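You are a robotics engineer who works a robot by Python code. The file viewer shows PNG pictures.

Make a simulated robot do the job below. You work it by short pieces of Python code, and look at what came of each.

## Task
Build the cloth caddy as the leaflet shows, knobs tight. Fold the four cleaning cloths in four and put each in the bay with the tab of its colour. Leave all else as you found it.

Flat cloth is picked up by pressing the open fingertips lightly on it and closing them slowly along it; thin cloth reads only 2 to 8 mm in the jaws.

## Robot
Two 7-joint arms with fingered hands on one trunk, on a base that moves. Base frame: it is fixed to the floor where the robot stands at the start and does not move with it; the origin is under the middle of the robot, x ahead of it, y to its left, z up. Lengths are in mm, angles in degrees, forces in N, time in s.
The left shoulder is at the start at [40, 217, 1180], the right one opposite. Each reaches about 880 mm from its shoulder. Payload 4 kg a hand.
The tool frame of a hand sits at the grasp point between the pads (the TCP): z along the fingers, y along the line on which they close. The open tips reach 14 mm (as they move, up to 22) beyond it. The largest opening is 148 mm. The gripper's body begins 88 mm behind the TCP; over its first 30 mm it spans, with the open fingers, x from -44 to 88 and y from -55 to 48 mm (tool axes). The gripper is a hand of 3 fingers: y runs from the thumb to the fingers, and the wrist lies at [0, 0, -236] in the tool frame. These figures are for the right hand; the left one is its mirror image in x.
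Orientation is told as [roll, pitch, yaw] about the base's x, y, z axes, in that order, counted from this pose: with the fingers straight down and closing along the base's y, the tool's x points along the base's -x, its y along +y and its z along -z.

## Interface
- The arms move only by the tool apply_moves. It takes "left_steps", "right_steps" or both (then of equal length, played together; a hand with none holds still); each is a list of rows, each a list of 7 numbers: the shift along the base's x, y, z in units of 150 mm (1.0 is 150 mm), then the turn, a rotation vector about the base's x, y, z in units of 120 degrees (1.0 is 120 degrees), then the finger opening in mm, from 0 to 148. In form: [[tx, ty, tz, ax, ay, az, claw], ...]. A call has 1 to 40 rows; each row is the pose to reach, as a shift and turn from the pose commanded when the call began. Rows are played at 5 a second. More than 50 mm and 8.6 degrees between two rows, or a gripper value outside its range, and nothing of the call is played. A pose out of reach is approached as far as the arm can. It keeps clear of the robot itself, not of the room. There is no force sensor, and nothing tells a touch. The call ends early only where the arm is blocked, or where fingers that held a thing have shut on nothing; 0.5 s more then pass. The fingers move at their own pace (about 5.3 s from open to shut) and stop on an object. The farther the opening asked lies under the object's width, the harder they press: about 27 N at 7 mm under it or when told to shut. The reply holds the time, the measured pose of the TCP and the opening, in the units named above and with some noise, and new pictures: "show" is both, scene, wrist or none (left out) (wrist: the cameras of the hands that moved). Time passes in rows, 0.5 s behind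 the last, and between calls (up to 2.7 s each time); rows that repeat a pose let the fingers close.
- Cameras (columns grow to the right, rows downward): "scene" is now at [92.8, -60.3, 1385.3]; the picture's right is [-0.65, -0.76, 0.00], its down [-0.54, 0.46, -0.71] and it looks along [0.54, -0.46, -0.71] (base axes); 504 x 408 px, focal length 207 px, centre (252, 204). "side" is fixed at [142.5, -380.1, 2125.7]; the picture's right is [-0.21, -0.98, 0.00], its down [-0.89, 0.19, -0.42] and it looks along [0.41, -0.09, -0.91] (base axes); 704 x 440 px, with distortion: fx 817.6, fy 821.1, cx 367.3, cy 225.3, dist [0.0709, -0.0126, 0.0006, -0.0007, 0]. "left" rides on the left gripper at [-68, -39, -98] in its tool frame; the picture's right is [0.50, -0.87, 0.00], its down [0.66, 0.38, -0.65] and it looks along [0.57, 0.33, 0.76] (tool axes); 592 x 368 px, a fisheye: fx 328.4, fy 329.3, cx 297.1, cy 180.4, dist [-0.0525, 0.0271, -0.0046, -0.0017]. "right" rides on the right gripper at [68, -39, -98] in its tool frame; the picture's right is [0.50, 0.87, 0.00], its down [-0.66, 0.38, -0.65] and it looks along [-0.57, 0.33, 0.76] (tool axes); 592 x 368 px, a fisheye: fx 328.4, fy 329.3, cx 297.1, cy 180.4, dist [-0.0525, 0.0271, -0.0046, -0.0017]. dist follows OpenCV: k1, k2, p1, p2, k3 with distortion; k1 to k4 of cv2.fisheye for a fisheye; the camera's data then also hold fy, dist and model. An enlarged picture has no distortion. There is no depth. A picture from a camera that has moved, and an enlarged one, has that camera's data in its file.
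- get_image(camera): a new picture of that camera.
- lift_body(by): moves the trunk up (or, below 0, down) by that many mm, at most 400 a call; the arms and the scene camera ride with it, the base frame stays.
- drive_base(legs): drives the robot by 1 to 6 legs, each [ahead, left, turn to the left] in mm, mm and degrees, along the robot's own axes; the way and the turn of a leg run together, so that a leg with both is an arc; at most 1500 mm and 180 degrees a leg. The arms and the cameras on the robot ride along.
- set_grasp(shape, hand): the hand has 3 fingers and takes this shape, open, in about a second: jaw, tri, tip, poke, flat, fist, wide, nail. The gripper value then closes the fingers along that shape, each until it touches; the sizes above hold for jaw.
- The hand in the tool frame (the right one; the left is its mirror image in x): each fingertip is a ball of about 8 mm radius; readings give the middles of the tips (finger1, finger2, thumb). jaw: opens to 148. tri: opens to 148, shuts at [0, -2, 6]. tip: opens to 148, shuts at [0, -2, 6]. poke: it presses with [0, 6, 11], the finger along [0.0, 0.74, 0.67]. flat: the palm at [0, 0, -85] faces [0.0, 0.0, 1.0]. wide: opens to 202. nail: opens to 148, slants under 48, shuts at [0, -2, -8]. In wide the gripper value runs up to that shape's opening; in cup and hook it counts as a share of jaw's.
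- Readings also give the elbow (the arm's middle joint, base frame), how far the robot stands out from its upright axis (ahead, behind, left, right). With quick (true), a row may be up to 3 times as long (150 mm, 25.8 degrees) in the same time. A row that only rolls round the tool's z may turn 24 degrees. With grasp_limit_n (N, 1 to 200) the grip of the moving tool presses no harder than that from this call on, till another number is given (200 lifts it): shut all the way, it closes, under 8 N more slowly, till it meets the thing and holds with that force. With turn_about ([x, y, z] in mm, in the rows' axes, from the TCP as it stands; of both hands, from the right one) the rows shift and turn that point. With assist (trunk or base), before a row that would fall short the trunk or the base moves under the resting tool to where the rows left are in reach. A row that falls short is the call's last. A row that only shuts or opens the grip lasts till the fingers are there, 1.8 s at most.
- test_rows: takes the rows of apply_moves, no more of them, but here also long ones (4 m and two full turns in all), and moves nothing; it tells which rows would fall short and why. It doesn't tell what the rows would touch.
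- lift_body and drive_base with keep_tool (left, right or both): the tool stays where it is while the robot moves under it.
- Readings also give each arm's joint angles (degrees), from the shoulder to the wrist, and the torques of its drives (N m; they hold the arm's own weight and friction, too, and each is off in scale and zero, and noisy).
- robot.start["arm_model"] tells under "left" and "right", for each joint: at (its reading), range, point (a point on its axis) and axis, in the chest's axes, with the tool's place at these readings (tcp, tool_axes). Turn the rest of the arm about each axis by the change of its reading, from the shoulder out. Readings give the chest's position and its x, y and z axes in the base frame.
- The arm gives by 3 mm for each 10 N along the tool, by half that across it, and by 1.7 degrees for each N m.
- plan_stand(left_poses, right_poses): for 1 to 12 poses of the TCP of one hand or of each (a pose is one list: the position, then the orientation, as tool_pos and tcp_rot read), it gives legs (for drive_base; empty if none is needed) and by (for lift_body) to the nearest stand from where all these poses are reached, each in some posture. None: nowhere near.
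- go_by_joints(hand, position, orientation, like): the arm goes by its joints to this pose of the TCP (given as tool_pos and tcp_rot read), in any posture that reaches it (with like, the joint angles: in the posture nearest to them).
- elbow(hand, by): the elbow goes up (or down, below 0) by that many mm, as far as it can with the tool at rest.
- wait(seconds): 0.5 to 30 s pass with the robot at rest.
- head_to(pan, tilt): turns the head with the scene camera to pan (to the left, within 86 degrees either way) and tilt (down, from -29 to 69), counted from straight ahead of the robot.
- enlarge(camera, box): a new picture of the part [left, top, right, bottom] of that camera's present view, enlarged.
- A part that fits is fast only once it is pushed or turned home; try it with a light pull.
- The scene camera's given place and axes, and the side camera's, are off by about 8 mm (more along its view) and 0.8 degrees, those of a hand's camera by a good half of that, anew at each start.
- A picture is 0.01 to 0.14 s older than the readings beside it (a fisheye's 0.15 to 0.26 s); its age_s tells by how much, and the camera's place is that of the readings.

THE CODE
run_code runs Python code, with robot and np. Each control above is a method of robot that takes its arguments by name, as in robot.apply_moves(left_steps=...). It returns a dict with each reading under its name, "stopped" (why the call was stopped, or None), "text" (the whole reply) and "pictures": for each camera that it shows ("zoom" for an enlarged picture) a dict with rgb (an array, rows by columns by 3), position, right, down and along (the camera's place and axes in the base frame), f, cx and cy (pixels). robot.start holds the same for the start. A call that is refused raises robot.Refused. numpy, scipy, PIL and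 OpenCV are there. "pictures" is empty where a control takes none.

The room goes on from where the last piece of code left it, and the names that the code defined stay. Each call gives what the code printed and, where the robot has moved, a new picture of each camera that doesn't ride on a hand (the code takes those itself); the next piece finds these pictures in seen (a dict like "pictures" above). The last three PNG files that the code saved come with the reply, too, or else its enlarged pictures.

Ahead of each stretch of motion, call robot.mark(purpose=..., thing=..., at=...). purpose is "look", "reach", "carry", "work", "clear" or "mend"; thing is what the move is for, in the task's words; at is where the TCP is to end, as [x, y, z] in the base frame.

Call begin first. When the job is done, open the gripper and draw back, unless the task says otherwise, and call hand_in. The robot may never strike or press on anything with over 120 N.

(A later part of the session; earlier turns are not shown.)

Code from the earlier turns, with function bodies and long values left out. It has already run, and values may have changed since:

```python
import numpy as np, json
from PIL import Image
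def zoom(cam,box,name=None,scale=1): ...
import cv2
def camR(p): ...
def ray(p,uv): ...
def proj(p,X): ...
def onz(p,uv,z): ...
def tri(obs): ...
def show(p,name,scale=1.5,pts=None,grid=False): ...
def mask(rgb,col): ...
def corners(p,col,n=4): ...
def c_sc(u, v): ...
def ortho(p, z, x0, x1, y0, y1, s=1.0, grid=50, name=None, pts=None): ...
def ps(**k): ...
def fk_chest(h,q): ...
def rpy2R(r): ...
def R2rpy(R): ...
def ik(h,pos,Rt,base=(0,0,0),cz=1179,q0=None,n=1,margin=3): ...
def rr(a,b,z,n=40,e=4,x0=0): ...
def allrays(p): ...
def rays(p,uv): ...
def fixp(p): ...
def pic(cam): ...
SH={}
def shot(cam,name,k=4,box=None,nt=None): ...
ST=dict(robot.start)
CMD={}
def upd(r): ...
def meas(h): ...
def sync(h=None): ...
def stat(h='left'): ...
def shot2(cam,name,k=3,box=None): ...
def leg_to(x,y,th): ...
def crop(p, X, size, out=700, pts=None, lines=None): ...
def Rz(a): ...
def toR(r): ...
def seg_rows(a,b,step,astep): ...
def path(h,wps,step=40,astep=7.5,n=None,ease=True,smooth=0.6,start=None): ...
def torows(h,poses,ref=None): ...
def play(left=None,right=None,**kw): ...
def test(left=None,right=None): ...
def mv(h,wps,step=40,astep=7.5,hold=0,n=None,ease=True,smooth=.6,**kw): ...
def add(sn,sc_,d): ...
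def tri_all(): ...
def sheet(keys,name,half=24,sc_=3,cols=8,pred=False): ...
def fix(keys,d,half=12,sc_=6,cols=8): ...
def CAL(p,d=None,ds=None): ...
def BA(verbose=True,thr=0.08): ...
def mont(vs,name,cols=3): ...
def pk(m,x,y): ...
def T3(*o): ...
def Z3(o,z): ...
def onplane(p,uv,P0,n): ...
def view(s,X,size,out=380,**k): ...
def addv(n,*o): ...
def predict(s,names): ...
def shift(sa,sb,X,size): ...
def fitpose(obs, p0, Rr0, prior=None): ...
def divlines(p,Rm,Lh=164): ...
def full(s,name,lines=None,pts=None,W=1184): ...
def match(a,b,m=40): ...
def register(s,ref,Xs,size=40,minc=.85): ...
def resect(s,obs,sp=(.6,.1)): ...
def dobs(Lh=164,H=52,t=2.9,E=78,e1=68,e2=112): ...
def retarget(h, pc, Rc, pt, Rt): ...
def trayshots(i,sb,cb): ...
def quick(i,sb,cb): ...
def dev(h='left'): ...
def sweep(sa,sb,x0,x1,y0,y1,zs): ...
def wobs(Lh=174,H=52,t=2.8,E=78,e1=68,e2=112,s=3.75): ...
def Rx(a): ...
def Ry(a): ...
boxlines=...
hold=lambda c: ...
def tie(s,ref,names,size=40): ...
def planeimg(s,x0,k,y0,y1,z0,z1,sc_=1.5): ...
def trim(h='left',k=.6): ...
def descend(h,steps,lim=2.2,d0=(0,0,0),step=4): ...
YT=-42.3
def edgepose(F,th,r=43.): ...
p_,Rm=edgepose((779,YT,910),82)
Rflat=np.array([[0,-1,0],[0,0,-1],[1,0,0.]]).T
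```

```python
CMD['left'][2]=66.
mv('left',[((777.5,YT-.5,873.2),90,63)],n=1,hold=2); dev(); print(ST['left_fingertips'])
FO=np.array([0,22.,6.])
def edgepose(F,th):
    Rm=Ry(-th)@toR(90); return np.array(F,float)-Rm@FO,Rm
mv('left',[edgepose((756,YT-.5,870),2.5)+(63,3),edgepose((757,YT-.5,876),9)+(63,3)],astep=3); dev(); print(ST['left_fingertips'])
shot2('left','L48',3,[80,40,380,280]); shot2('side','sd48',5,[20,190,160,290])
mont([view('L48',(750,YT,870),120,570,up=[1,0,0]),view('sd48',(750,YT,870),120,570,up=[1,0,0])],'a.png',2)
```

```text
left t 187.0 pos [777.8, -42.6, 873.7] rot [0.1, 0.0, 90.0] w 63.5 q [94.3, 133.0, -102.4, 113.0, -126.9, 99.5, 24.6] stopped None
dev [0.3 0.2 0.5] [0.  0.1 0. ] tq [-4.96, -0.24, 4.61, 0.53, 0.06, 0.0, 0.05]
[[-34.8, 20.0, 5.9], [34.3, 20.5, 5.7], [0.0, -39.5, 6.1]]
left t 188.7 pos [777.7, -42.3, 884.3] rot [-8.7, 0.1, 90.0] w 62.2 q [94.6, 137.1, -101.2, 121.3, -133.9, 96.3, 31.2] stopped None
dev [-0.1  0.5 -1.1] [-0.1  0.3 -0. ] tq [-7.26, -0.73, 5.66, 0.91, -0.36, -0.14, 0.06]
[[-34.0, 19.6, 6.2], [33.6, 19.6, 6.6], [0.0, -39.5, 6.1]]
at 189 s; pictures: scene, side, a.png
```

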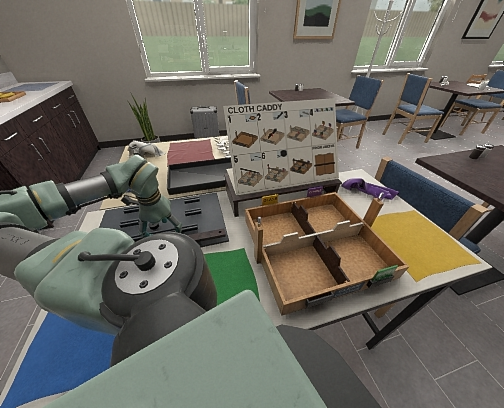

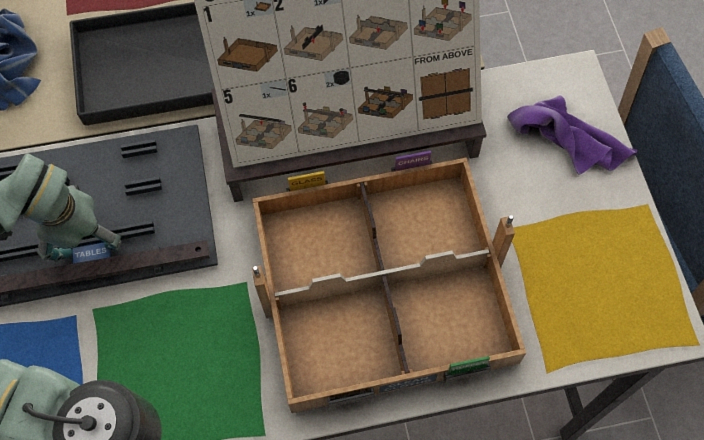

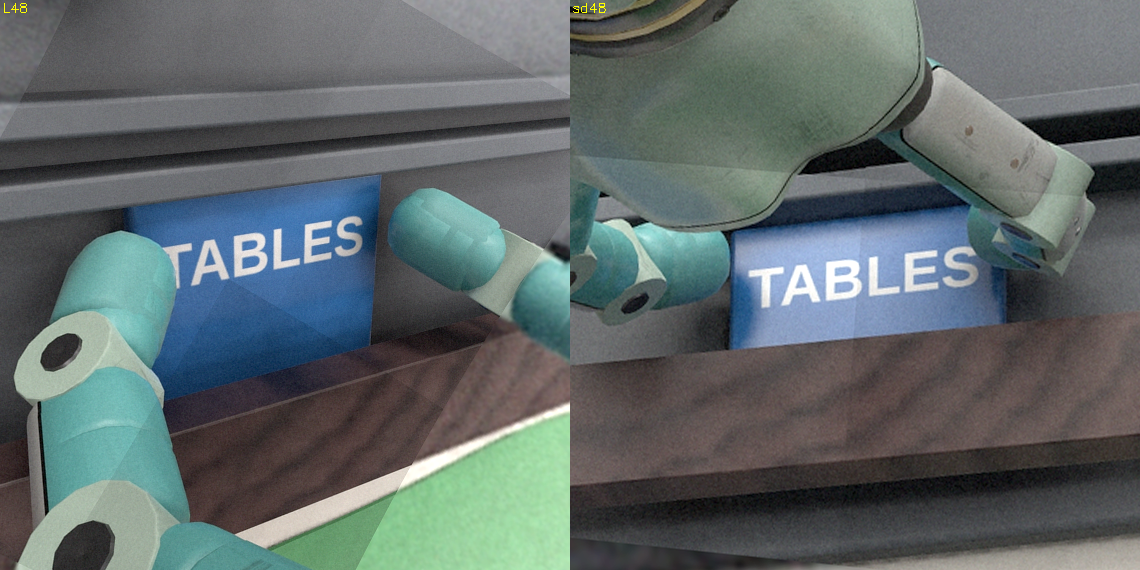

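```python
mv('left',[((778,YT,925),90,70)],step=20)
r=upd(robot.set_grasp(shape='nail',hand='left')); CMD['left'][2]=148.; stat(); print(ST['left_fingertips'])
mv('left',[((779,YT,905),90,80)],n=12); print(ST['left_fingertips'])
shot2('left','L49',3); shot2('scene','sc49',6,[130,160,220,250])
full('L49','a.png'); mont([view('sc49',(775,YT,915),170,700)],'b.png',1)
```

```text
left t 190.1 pos [777.6, -42.2, 923.9] rot [0.0, 0.1, 90.0] w 69.5 q [88.9, 133.5, -92.2, 114.3, -123.7, 105.0, 22.2] stopped None
left t 191.0 pos [777.5, -41.9, 923.9] rot [0.0, 0.0, 90.0] w 141.0 q [88.9, 133.5, -92.2, 114.3, -123.7, 105.0, 22.1] stopped None
[[-69.2, 40.1, 5.6], [69.8, 40.0, 5.7], [-0.2, -80.6, 6.0]]
left t 194.3 pos [779.0, -41.9, 904.4] rot [0.0, 0.0, 90.0] w 79.2 q [90.5, 133.2, -96.1, 113.7, -124.5, 102.2, 23.3] stopped None
[[-40.8, 23.9, 6.8], [41.2, 23.4, 6.2], [0.2, -48.0, 6.3]]
at 194 s; pictures: scene, side, a.png, b.png
```

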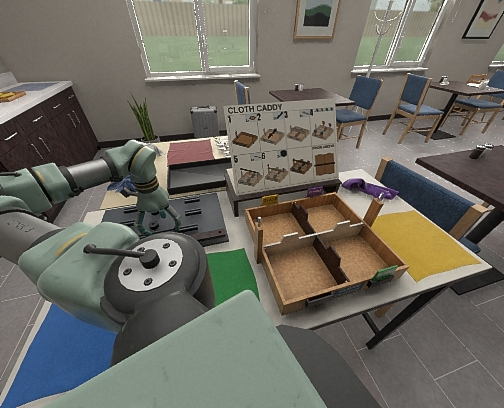

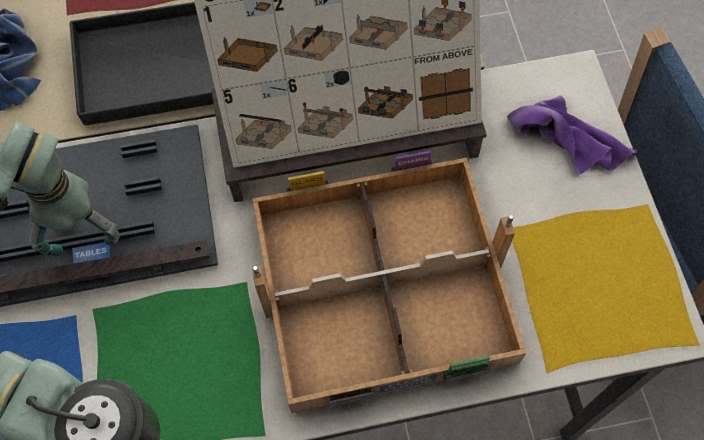

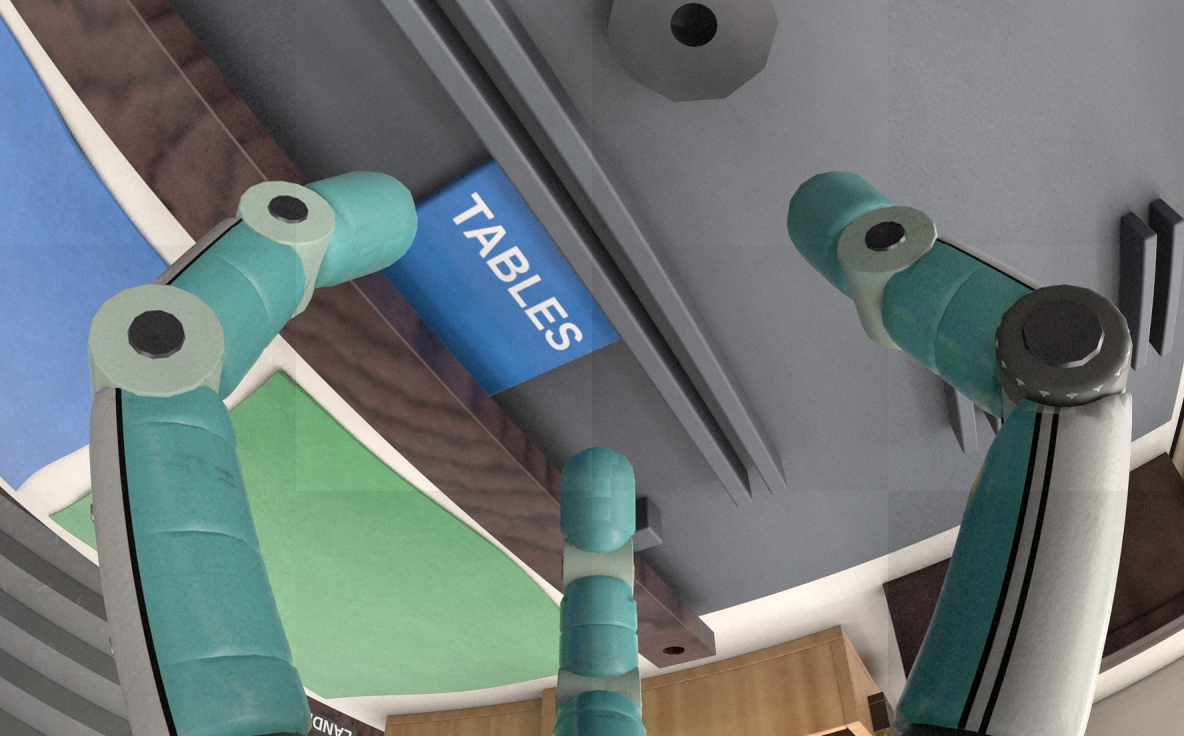

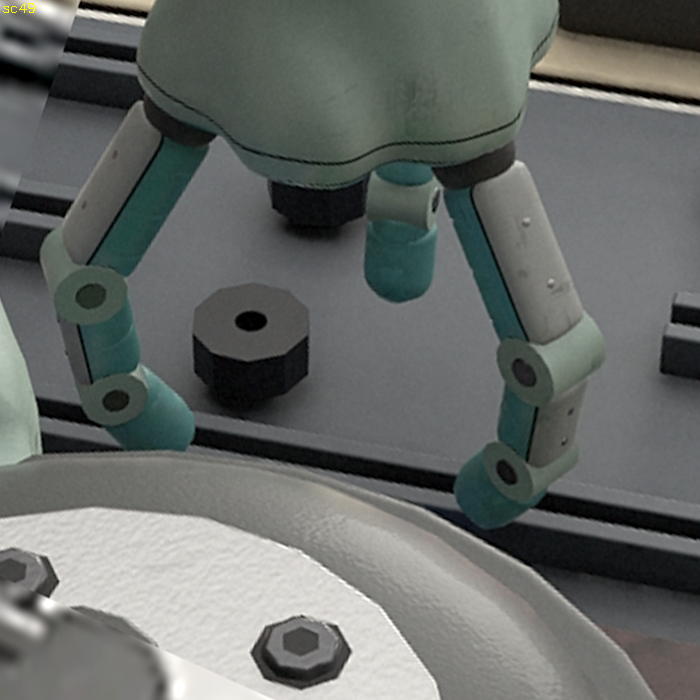

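```python
trim()
print('bar',shift('sd31','sd48',(716,-100,884),30))
robot.mark(purpose='mend',thing='blue tab',at=[682,YT,877])
mv('left',[((765,YT,925),90,104),((702,YT,925),90,104),((702,YT,884),90,104,12)],step=25); print(ST['left_fingertips'])
mv('left',[((702,YT,877.0),90,104,4)]); dev()
mv('left',[((682,YT,877.0),90,104,4)]); dev()
shot2('left','L50',3,[200,0,592,300])
ortho(CAL(SH['L50']),862.5,700,800,-100,20,6,10,'a.png');
```

```text
bar [-0.19, -0.0, 0.35]
left t 196.6 pos [701.9, -42.2, 883.4] rot [0.0, 0.0, 90.0] w 101.5 q [92.9, 140.8, -101.5, 129.8, -129.2, 101.1, 32.9] stopped None
[[-51.1, 30.1, 6.1], [52.3, 30.0, 6.2], [0.0, -59.9, 6.2]]
left t 198.3 pos [701.9, -42.3, 876.8] rot [-0.2, 0.0, 90.0] w 103.2 q [94.4, 140.9, -103.0, 129.6, -130.8, 101.5, 32.6] stopped None
dev [-0.1  0.  -0.2] [-0.  -0.2  0. ] tq [-7.67, -0.59, 5.51, 0.2, -0.14, -0.05, -0.05]
left t 200.1 pos [682.4, -42.6, 876.7] rot [-0.4, 0.1, 90.0] w 103.8 q [94.1, 142.8, -103.6, 133.7, -131.8, 101.3, 35.1] stopped None
dev [ 0.4 -0.3 -0.3] [-0.1 -0.4  0. ] tq [-8.13, -0.25, 4.07, 1.53, 0.26, 0.27, 0.1]
at 200 s; pictures: scene, side, a.png
```

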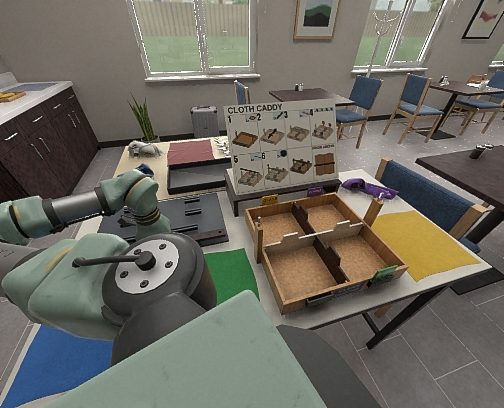

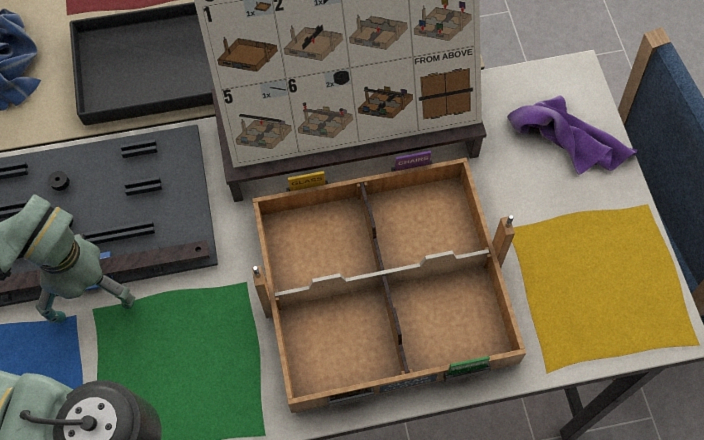

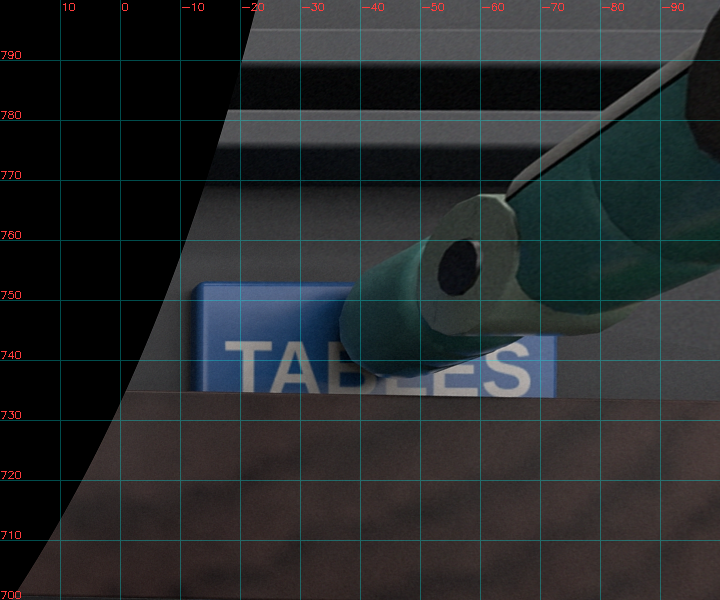

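```python
mv('left',[((684,YT,883),90,104,6),((701.5,YT,883),90,104,10),((702,YT,873.8),90,104,5)],smooth=0); dev()
mv('left',[((679.5,YT,873.8),90,104,5)]); dev()
shot2('left','L51',3); shot2('side','sd51',5,[20,230,160,330])
a=ortho(CAL(SH['L51']),862.5,650,770,-110,20,4.3,10); b=ortho(CAL(SH['sd51']),862.5,650,770,-110,20,4.3,10); Image.fromarray(np.clip(np.hstack([a,b])*1.4,0,255).astype(np.uint8)).save('a.png')
```

```text
left t 201.9 pos [702.4, -42.4, 873.0] rot [0.0, 0.0, 90.0] w 103.5 q [94.0, 140.6, -103.8, 129.3, -130.4, 100.1, 33.2] stopped None
dev [ 0.4 -0.1 -0.8] [0. 0. 0.] tq [-7.06, -0.25, 5.07, 0.71, -0.1, -0.02, -0.04]
left t 203.9 pos [679.7, -42.4, 872.5] rot [-0.1, 0.0, 90.0] w 103.5 q [94.6, 142.9, -104.6, 133.8, -132.3, 101.2, 35.2] stopped None
dev [ 0.2 -0.1 -1.3] [-0.  -0.1  0. ] tq [-7.6, -1.52, 5.35, 1.17, -0.07, 0.05, 0.18]
at 204 s; pictures: scene, side, a.png
```

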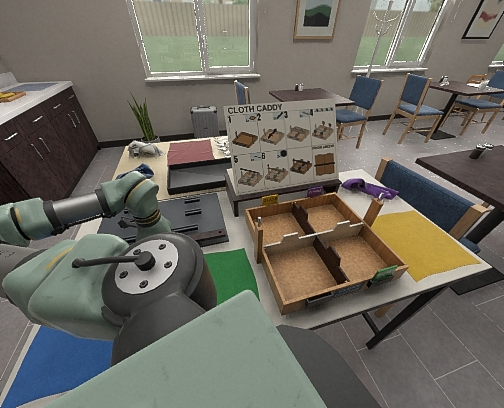

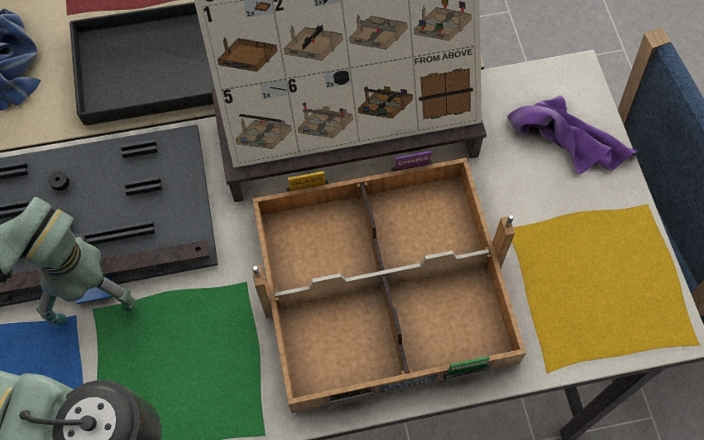

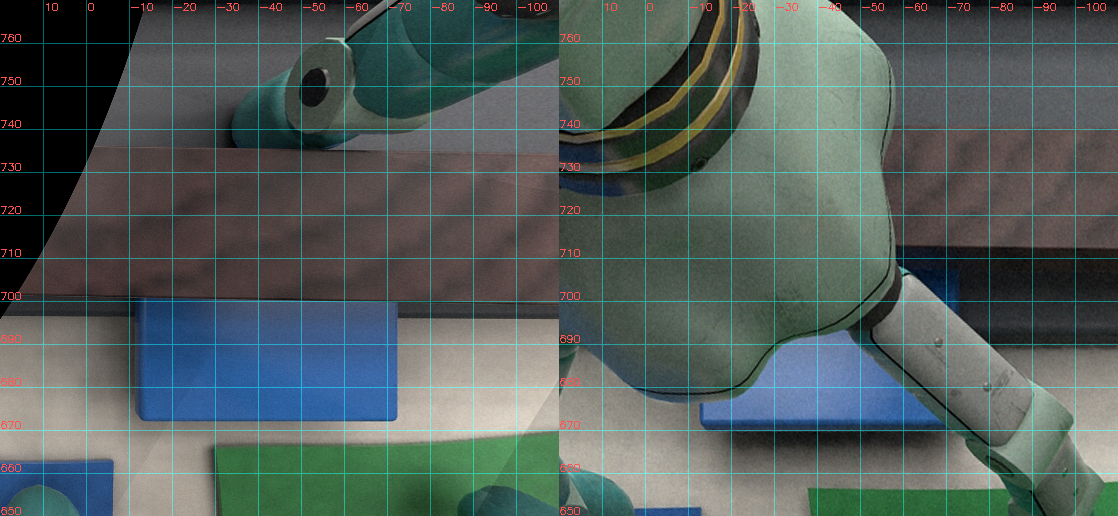

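```python
trim(k=.8); FO=np.array([0,21.,6.]); TH=6.5; ZF=861.8
mv('left',[((690,YT,882),90,90,8),edgepose((688,YT,868),TH)+(78,8),edgepose((688,YT,ZF),TH)+(78,4)],astep=4,hold=2); dev(); print(ST['left_fingertips'])
mv('left',[(None,None,66)],n=1,hold=1); dev(); print(ST['left_fingertips'])
mv('left',[edgepose((678,YT,ZF+1),TH)+(66,4)]); dev(); print(ST['left_fingertips'])
shot2('left','L52',3)
a=ortho(CAL(SH['L52']),863,630,760,-110,20,5.5,10); Image.fromarray(np.clip(a*1.4,0,255).astype(np.uint8)).save('a.png')
```

```text
left t 205.9 pos [708.2, -42.0, 869.9] rot [-6.4, 0.0, 89.9] w 78.0 q [93.0, 142.2, -105.5, 133.1, -135.6, 94.7, 39.0] stopped None
dev [ 0.   0.3 -0.2] [ 0.   0.1 -0.1] tq [-7.74, -0.61, 5.77, 0.83, 0.0, -0.15, 0.08]
[[-40.8, 22.0, 6.1], [40.4, 23.7, 6.8], [-0.3, -47.2, 5.9]]
left t 207.2 pos [708.4, -42.0, 869.9] rot [-6.4, 0.0, 90.0] w 65.5 q [93.0, 142.2, -105.5, 133.1, -135.6, 94.6, 39.0] stopped None
dev [ 0.2  0.3 -0.2] [-0.   0.1 -0. ] tq [-7.46, 0.09, 5.35, 0.56, -0.19, -0.11, 0.05]
[[-37.5, 20.7, 2.1], [36.7, 20.5, 1.5], [0.3, -41.1, 2.2]]
left t 208.8 pos [698.3, -42.3, 870.8] rot [-6.4, 0.0, 90.0] w 66.2 q [90.2, 142.6, -105.8, 135.2, -134.7, 91.6, 42.2] stopped None
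dev [ 0.1  0.  -0.3] [-0.   0.1  0. ] tq [-8.2, -0.42, 5.6, 1.21, -0.13, -0.16, 0.07]
[[-36.4, 20.0, 2.3], [35.9, 20.9, 3.4], [0.3, -41.1, 2.2]]
at 209 s; pictures: scene, side, a.png
```

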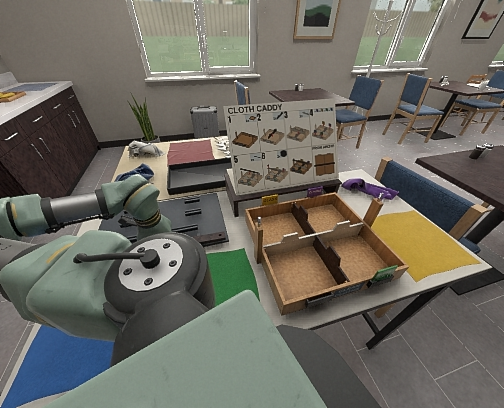

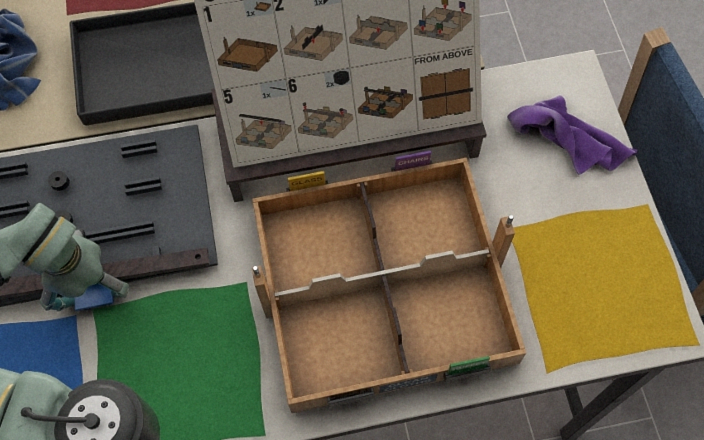

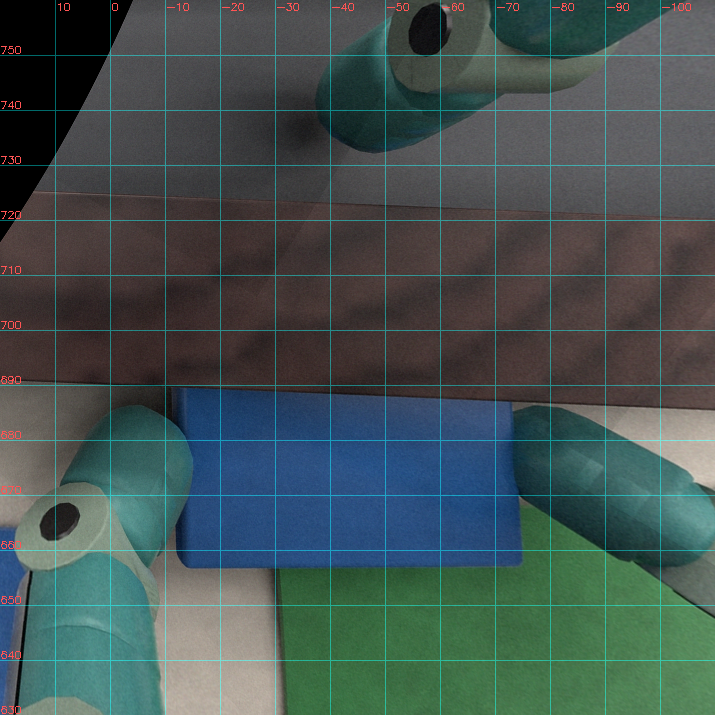

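```python
shot2('side','sd52',5,[20,230,230,330]); shot2('scene','sc52',6,[80,190,240,290])
mont([view('L52',(690,YT,865),130,(570,480),up=[0,0,1]),view('sd52',(685,YT,865),120,(570,480),up=[1,0,0]),view('sd52',(705,-175,875),140,(570,480),up=[1,0,0]),view('sc52',(705,-175,875),160,(570,480))],'a.png',2)
```

```text
at 209 s; pictures: a.png
```

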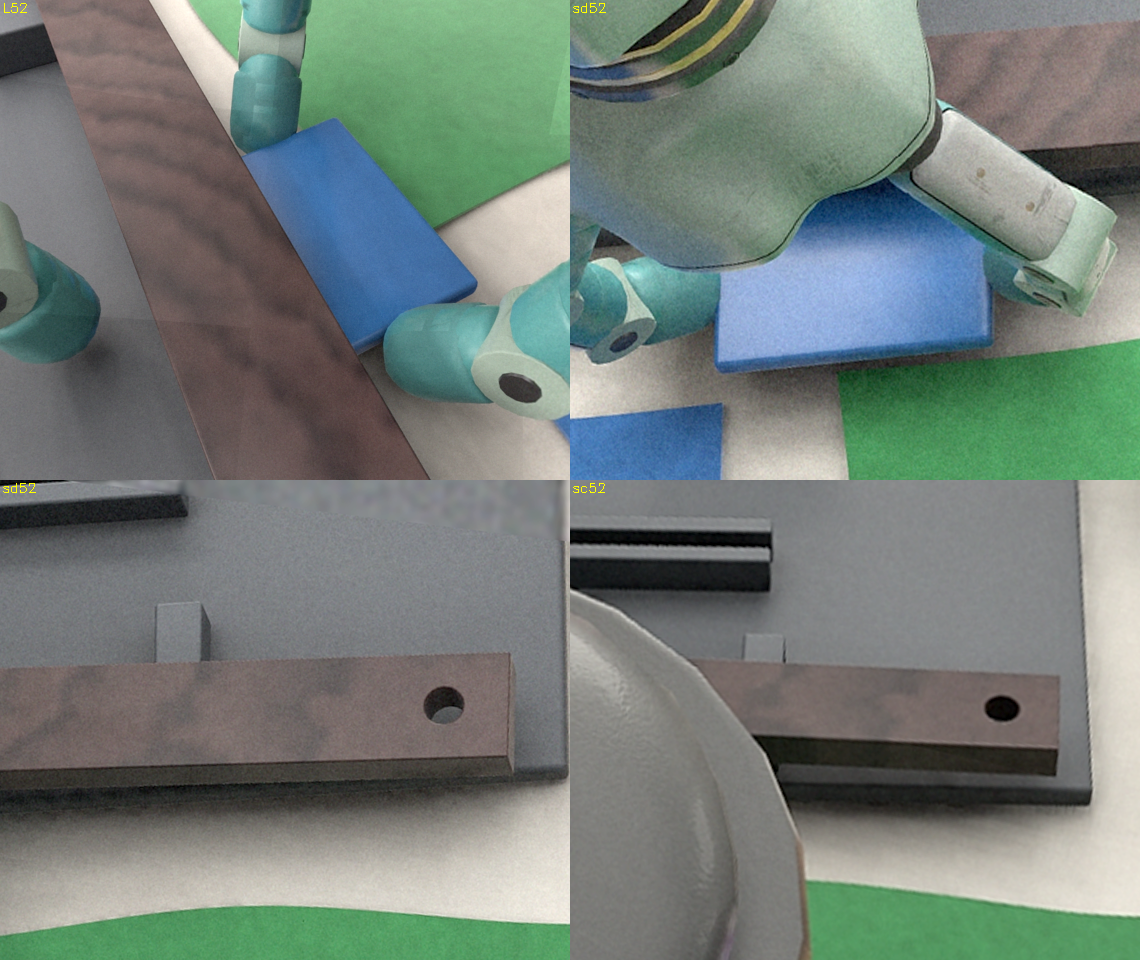

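```python
print('tab near left',T3(('a',476,284),('a',717,362)),'near right',T3(('a',335,118),('a',992,338)))
print('hole',T3(('a',444,705),('a',1002,708)),'corner far',T3(('a',511,653),('a',1059,676)),'near',T3(('a',508,757),('a',1058,748)))
print('block far',T3(('a',157,603),('a',744,634)))
for zz in (862,866,870): print(zz,Z3(('a',245,156),zz),Z3(('a',357,356),zz),Z3(('a',335,118),zz),Z3(('a',476,284),zz))
P,Rh=meas('left'); print([P+Rh@np.array(f) for f in ST['left_fingertips']])
print('bar near',Z3(('a',357,356),884),'far',Z3(('a',150,305),884))
```

```text
tab near left (array([659.7, -12.5, 866.1]), [0.3, 0.3]) near right (array([659.4, -72. , 865.6]), [0.1, 0.1])
hole (array([ 701.7, -215.8,  884.7]), [0.1, 0.1]) corner far (array([ 714.9, -232.2,  883.8]), [0.1, 0.1]) near (array([ 686.8, -231.1,  885.3]), [0.2, 0.2])
block far (array([ 740.9, -142. ,  871.1]), [0.2, 0.2])
862 [685.6 -73.4 862. ] [689.5 -11.2 862. ] [657.  -75.4 862. ] [656.9 -13.8 862. ]
866 [687.1 -69.7 866. ] [690.8  -9.8 866. ] [659.5 -71.5 866. ] [659.5 -12.3 866. ]
870 [688.6 -66.  870. ] [692.2  -8.4 870. ] [662.1 -67.7 870. ] [662.1 -10.8 870. ]
[array([678.7,  -5.9, 866.3]), array([677.9, -78.2, 865.1]), array([739.4, -42.6, 873.2])]
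bar near [696.9  -3.5 884. ] far [723.5 -27.9 884. ]
at 209 s; pictures: none, as the robot has not moved
```

```python
mv('left',[edgepose((678,YT,ZF-1.5),3)+(66,2),edgepose((669.5,YT,ZF-1.5),3)+(66,4)],smooth=0); dev(); print(ST['left_fingertips'])
mv('left',[edgepose((669.5,YT,ZF+.5),5)+(80,)],n=3,hold=1); dev()
mv('left',[edgepose((674,YT,879),6.5)+(80,8),edgepose((690,YT,879),6.5)+(80,8),edgepose((699,YT,879),6.5)+(80,4)],smooth=0); dev()
r=upd(robot.set_grasp(shape='jaw',hand='left')); CMD['left'][2]=148.
pa=path('left',[edgepose((688,YT,879),6.5)+(80,)],n=11); play(left=[[p,r_,80.] for p,r_,g in pa]); stat()
shot2('left','L53',3); shot2('side','sd53',5,[20,230,230,330])
mont([view('L53',(685,YT,860),130,(570,480),up=[1,0,0]),view('sd53',(690,-110,865),260,(570,480),up=[1,0,0])],'a.png',2)
```

```text
left t 210.6 pos [690.4, -42.3, 867.5] rot [-3.1, 0.0, 89.9] w 66.2 q [89.9, 141.9, -106.1, 133.9, -131.6, 92.1, 40.8] stopped None
dev [0.2 0.  0.1] [-0.  -0.1 -0.1] tq [-8.52, 0.83, 5.52, 1.35, -0.14, -0.01, -0.05]
[[-36.3, 19.5, 2.2], [35.9, 20.9, 3.4], [0.3, -41.1, 2.2]]
left t 212.0 pos [689.6, -42.4, 869.9] rot [-5.0, -0.1, 89.9] w 80.2 q [89.7, 142.6, -106.0, 135.8, -133.7, 91.8, 42.4] stopped None
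dev [-0.3 -0.1 -0.2] [ 0.1 -0.  -0.1] tq [-7.31, 0.01, 4.29, 1.21, -0.12, -0.02, 0.03]
left t 214.2 pos [719.3, -42.3, 887.1] rot [-6.5, 0.3, 89.9] w 80.5 q [88.1, 141.1, -101.4, 131.6, -130.4, 91.5, 39.5] stopped None
dev [ 0.1  0.  -0.2] [-0.3  0.  -0.1] tq [-7.74, 0.21, 5.84, -0.22, -0.13, -0.25, -0.09]
left t 219.1 pos [708.5, -42.0, 887.2] rot [-6.5, 0.3, 89.9] w 79.5 q [87.9, 142.1, -101.7, 133.8, -131.1, 91.5, 40.8] stopped None
at 219 s; pictures: scene, side, a.png
```

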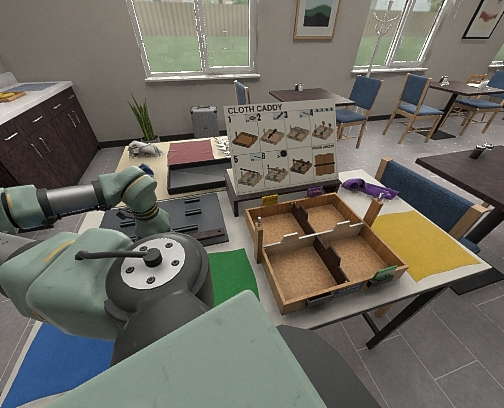

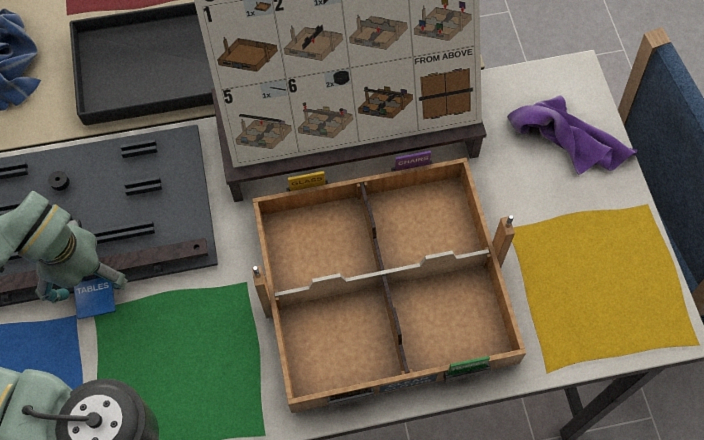

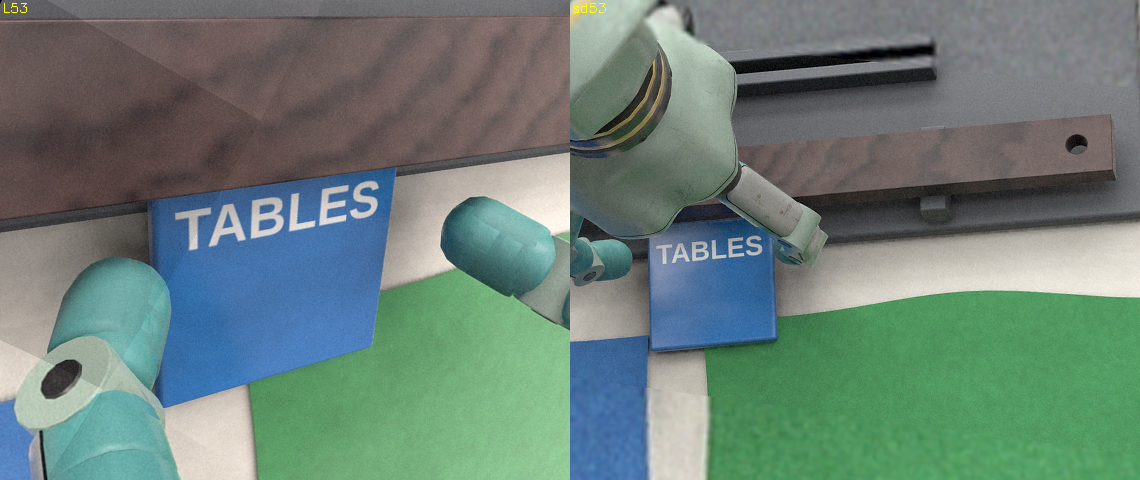

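```python
print(T3(('a',373,346),('a',776,338)),Z3(('a',651,349),858),Z3(('a',649,223),863.5),'bar near',Z3(('a',300,181),884),'hole',Z3(('a',1076,144),884.5))
mv('left',[edgepose((688,YT,ZF+2),6.5)+(80,8),edgepose((688,YT,ZF-.2),6.5)+(80,3)],smooth=0); dev()
mv('left',[(None,None,66)],n=1,hold=1); dev(); print(ST['left_fingertips'])
mv('left',[edgepose((687,YT,ZF+1.5),6.5)+(66,2),edgepose((679.5,YT,ZF+2),6.5)+(66,4),edgepose((681,YT,ZF+12),7)+(66,5)],smooth=0); dev(); print(ST['left_fingertips'])
shot2('left','L54',3,[80,40,420,300]); shot2('side','sd54',5,[20,230,230,330])
mont([view('L54',(675,YT,870),130,(570,480),up=[1,0,0]),view('sd54',(680,-70,870),180,(570,480),up=[1,0,0])],'a.png',2)
```

```text
(array([648.2, -71.7, 856.4]), [0.0, 0.0]) [646.8 -13.2 858. ] [707.5 -12.1 863.5] bar near [705.4 -32.2 884. ] hole [ 719.2 -215.4  884.5]
left t 220.5 pos [708.2, -42.5, 870.0] rot [-6.5, 0.3, 89.9] w 79.5 q [89.9, 141.7, -105.4, 133.2, -133.5, 90.6, 41.4] stopped None
dev [ 0.  -0.2  0.1] [-0.3  0.  -0.1] tq [-7.3, -0.26, 5.2, 1.8, -0.27, 0.05, 0.03]
left t 221.7 pos [708.3, -42.7, 869.9] rot [-6.5, 0.3, 89.9] w 67.0 q [89.9, 141.7, -105.4, 133.2, -133.5, 90.6, 41.5] stopped None
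dev [ 0.1 -0.4 -0. ] [-0.3  0.  -0.1] tq [-7.43, 0.39, 5.16, 0.57, -0.11, -0.12, 0.02]
[[-36.9, 22.2, 6.8], [37.3, 20.6, 5.7], [-0.7, -39.9, 5.7]]
left t 223.8 pos [700.7, -42.5, 881.8] rot [-7.2, -0.1, 89.9] w 66.2 q [88.4, 142.6, -103.1, 135.8, -133.5, 91.7, 42.6] stopped None
dev [-0.4 -0.2 -0.5] [ 0.1 -0.2 -0.1] tq [-8.28, -0.04, 4.94, 0.91, -0.18, 0.02, 0.06]
[[-35.8, 20.6, 6.2], [35.9, 19.8, 6.0], [-0.3, -41.4, 6.0]]
at 224 s; pictures: scene, side, a.png
```

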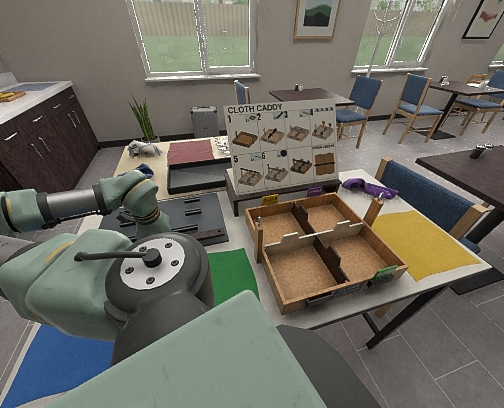

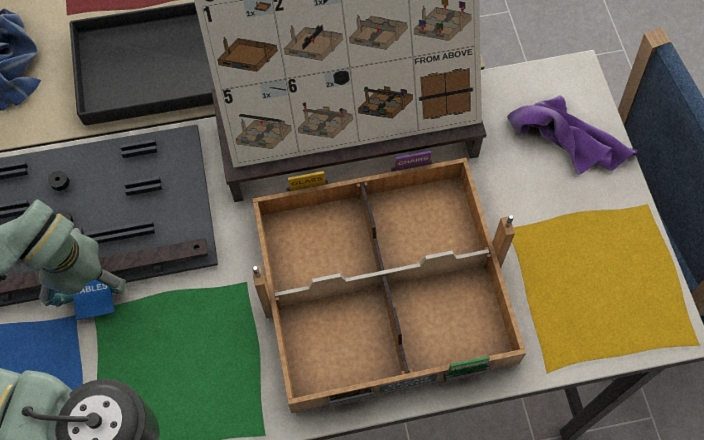

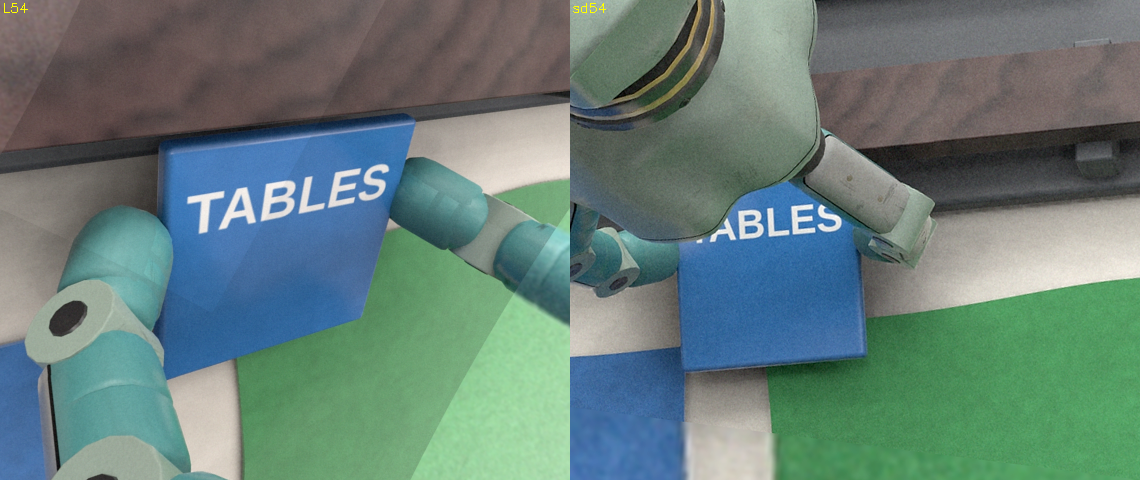

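```python
nr,e=T3(('a',362,319),('a',866,354)); print(nr,e)
for o in [('a',411,124),('a',165,152)]:
    pp=[Z3(o,z) for z in np.arange(866,895,4.)]; print([(p.round(1).tolist(),round(np.hypot(p[0]-nr[0],p[2]-nr[2]),1)) for p in pp])
print('F',meas('left')[0]+meas('left')[1]@FO)
mv('left',[edgepose((682,YT,900),7)+(66,7),edgepose((690,YT,925),7)+(66,10)]); dev(); print(ST['left_fingertips'])
shot2('left','L55',3,[80,20,420,300]); shot2('side','sd55',5,[20,230,230,330])
mont([view('L55',(685,YT,910),130,(570,480),up=[1,0,0]),view('sd55',(680,-50,905),140,(570,480),up=[1,0,0])],'a.png',2)
```

```text
[643.1 -71.9 863.7] [0.4, 0.4]
[([696.6, -82.2, 866.0], np.float64(53.5)), ([697.7, -78.5, 870.0], np.float64(54.9)), ([698.7, -74.7, 874.0], np.float64(56.5)), ([699.8, -70.9, 878.0], np.float64(58.4)), ([700.8, -67.1, 882.0], np.float64(60.5)), ([701.9, -63.3, 886.0], np.float64(62.8)), ([702.9, -59.6, 890.0], np.float64(65.3)), ([704.0, -55.8, 894.0], np.float64(68.0))]
[([697.7, -16.8, 866.0], np.float64(54.7)), ([698.8, -15.3, 870.0], np.float64(56.0)), ([699.8, -13.8, 874.0], np.float64(57.6)), ([700.8, -12.3, 878.0], np.float64(59.4)), ([701.8, -10.8, 882.0], np.float64(61.4)), ([702.8, -9.3, 886.0], np.float64(63.7)), ([703.8, -7.8, 890.0], np.float64(66.1)), ([704.8, -6.3, 894.0], np.float64(68.7))]
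F [680.6 -42.4 873.2]
left t 226.1 pos [709.9, -42.5, 933.2] rot [-7.2, -0.1, 89.9] w 66.5 q [84.2, 142.9, -91.2, 135.0, -126.1, 96.7, 38.1] stopped None
dev [-0.2 -0.2 -0.3] [ 0.1 -0.2 -0.1] tq [-7.61, 0.76, 5.78, 0.13, -0.1, -0.03, -0.07]
[[-36.9, 20.2, 6.2], [35.9, 19.8, 6.0], [-0.3, -41.4, 6.0]]
at 226 s; pictures: scene, side, a.png
```

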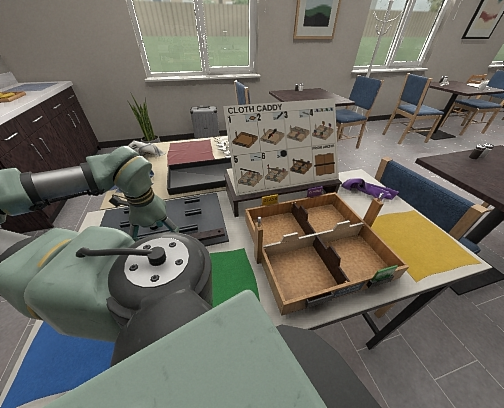

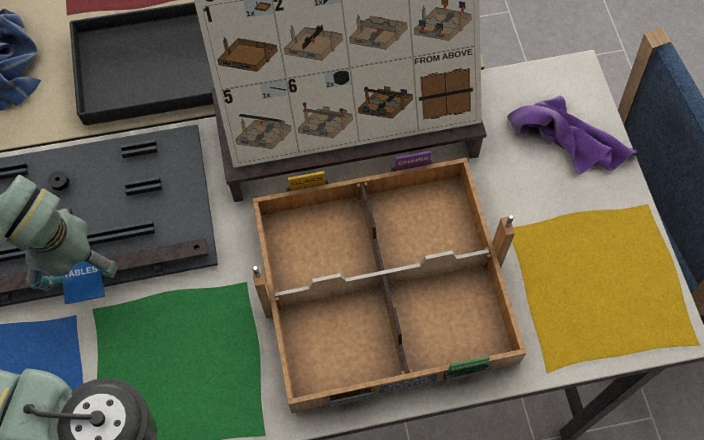

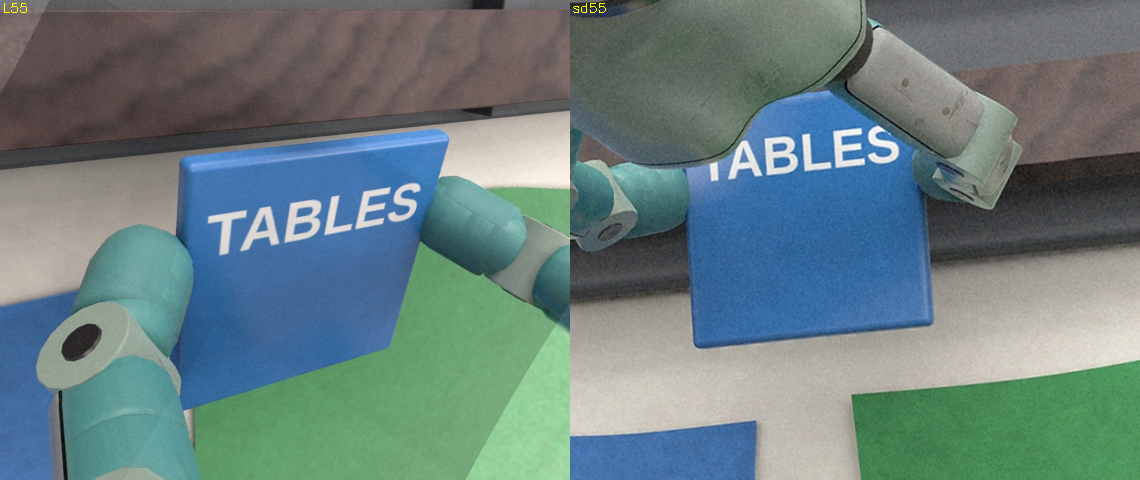

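```python
stat('left')
print(CMD['left'])
print(list(SH.keys())[-12:])
```

```text
left t 226.1 pos [709.9, -42.5, 933.2] rot [-7.2, -0.1, 89.9] w 66.5 q [84.2, 142.9, -91.2, 135.0, -126.1, 96.7, 38.1] stopped None
[array([710.1, -42.3, 933.5]), array([[-0. , -1. ,  0.1],
       [-1. ,  0. , -0. ],
       [-0. , -0.1, -1. ]]), 66.0]
['L50', 'L51', 'sd51', 'L52', 'sd52', 'sc52', 'L53', 'sd53', 'L54', 'sd54', 'L55', 'sd55']
at 226 s; pictures: none, as the robot has not moved
```

```python
shot2('left','L56',3); shot2('side','sd56',5,[120,130,260,240]); shot2('scene','sc56',5,[130,120,300,250])
full('L56','a.png')
Fp=np.array([690,-42.3,915.])
mont([view('L56',Fp,140,500,up=[0,0,1]),view('sd56',Fp,140,500,up=[1,0,0]),view('sc56',Fp,140,500,up=[0,0,1])],'b.png',3)
print(proj(CAL(SH['sd56']),Fp), SH['sd56']['rgb'].shape)
p=robot.get_image(camera='side')['pictures']['side']; print(proj(p,Fp)); p2=robot.get_image(camera='scene')['pictures']['scene']; print(proj(p2,Fp))
Image.fromarray(np.vstack([cv2.resize(p['rgb'],(1056,660)),cv2.resize(p2['rgb'],(1056,855))])).save('c.png')
```

```text
[[ 417.3 1386.6]] (2200, 3520, 3)
[[ 82.3 281. ]]
[[157.8 246.3]]
at 226 s; pictures: a.png, b.png, c.png
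```

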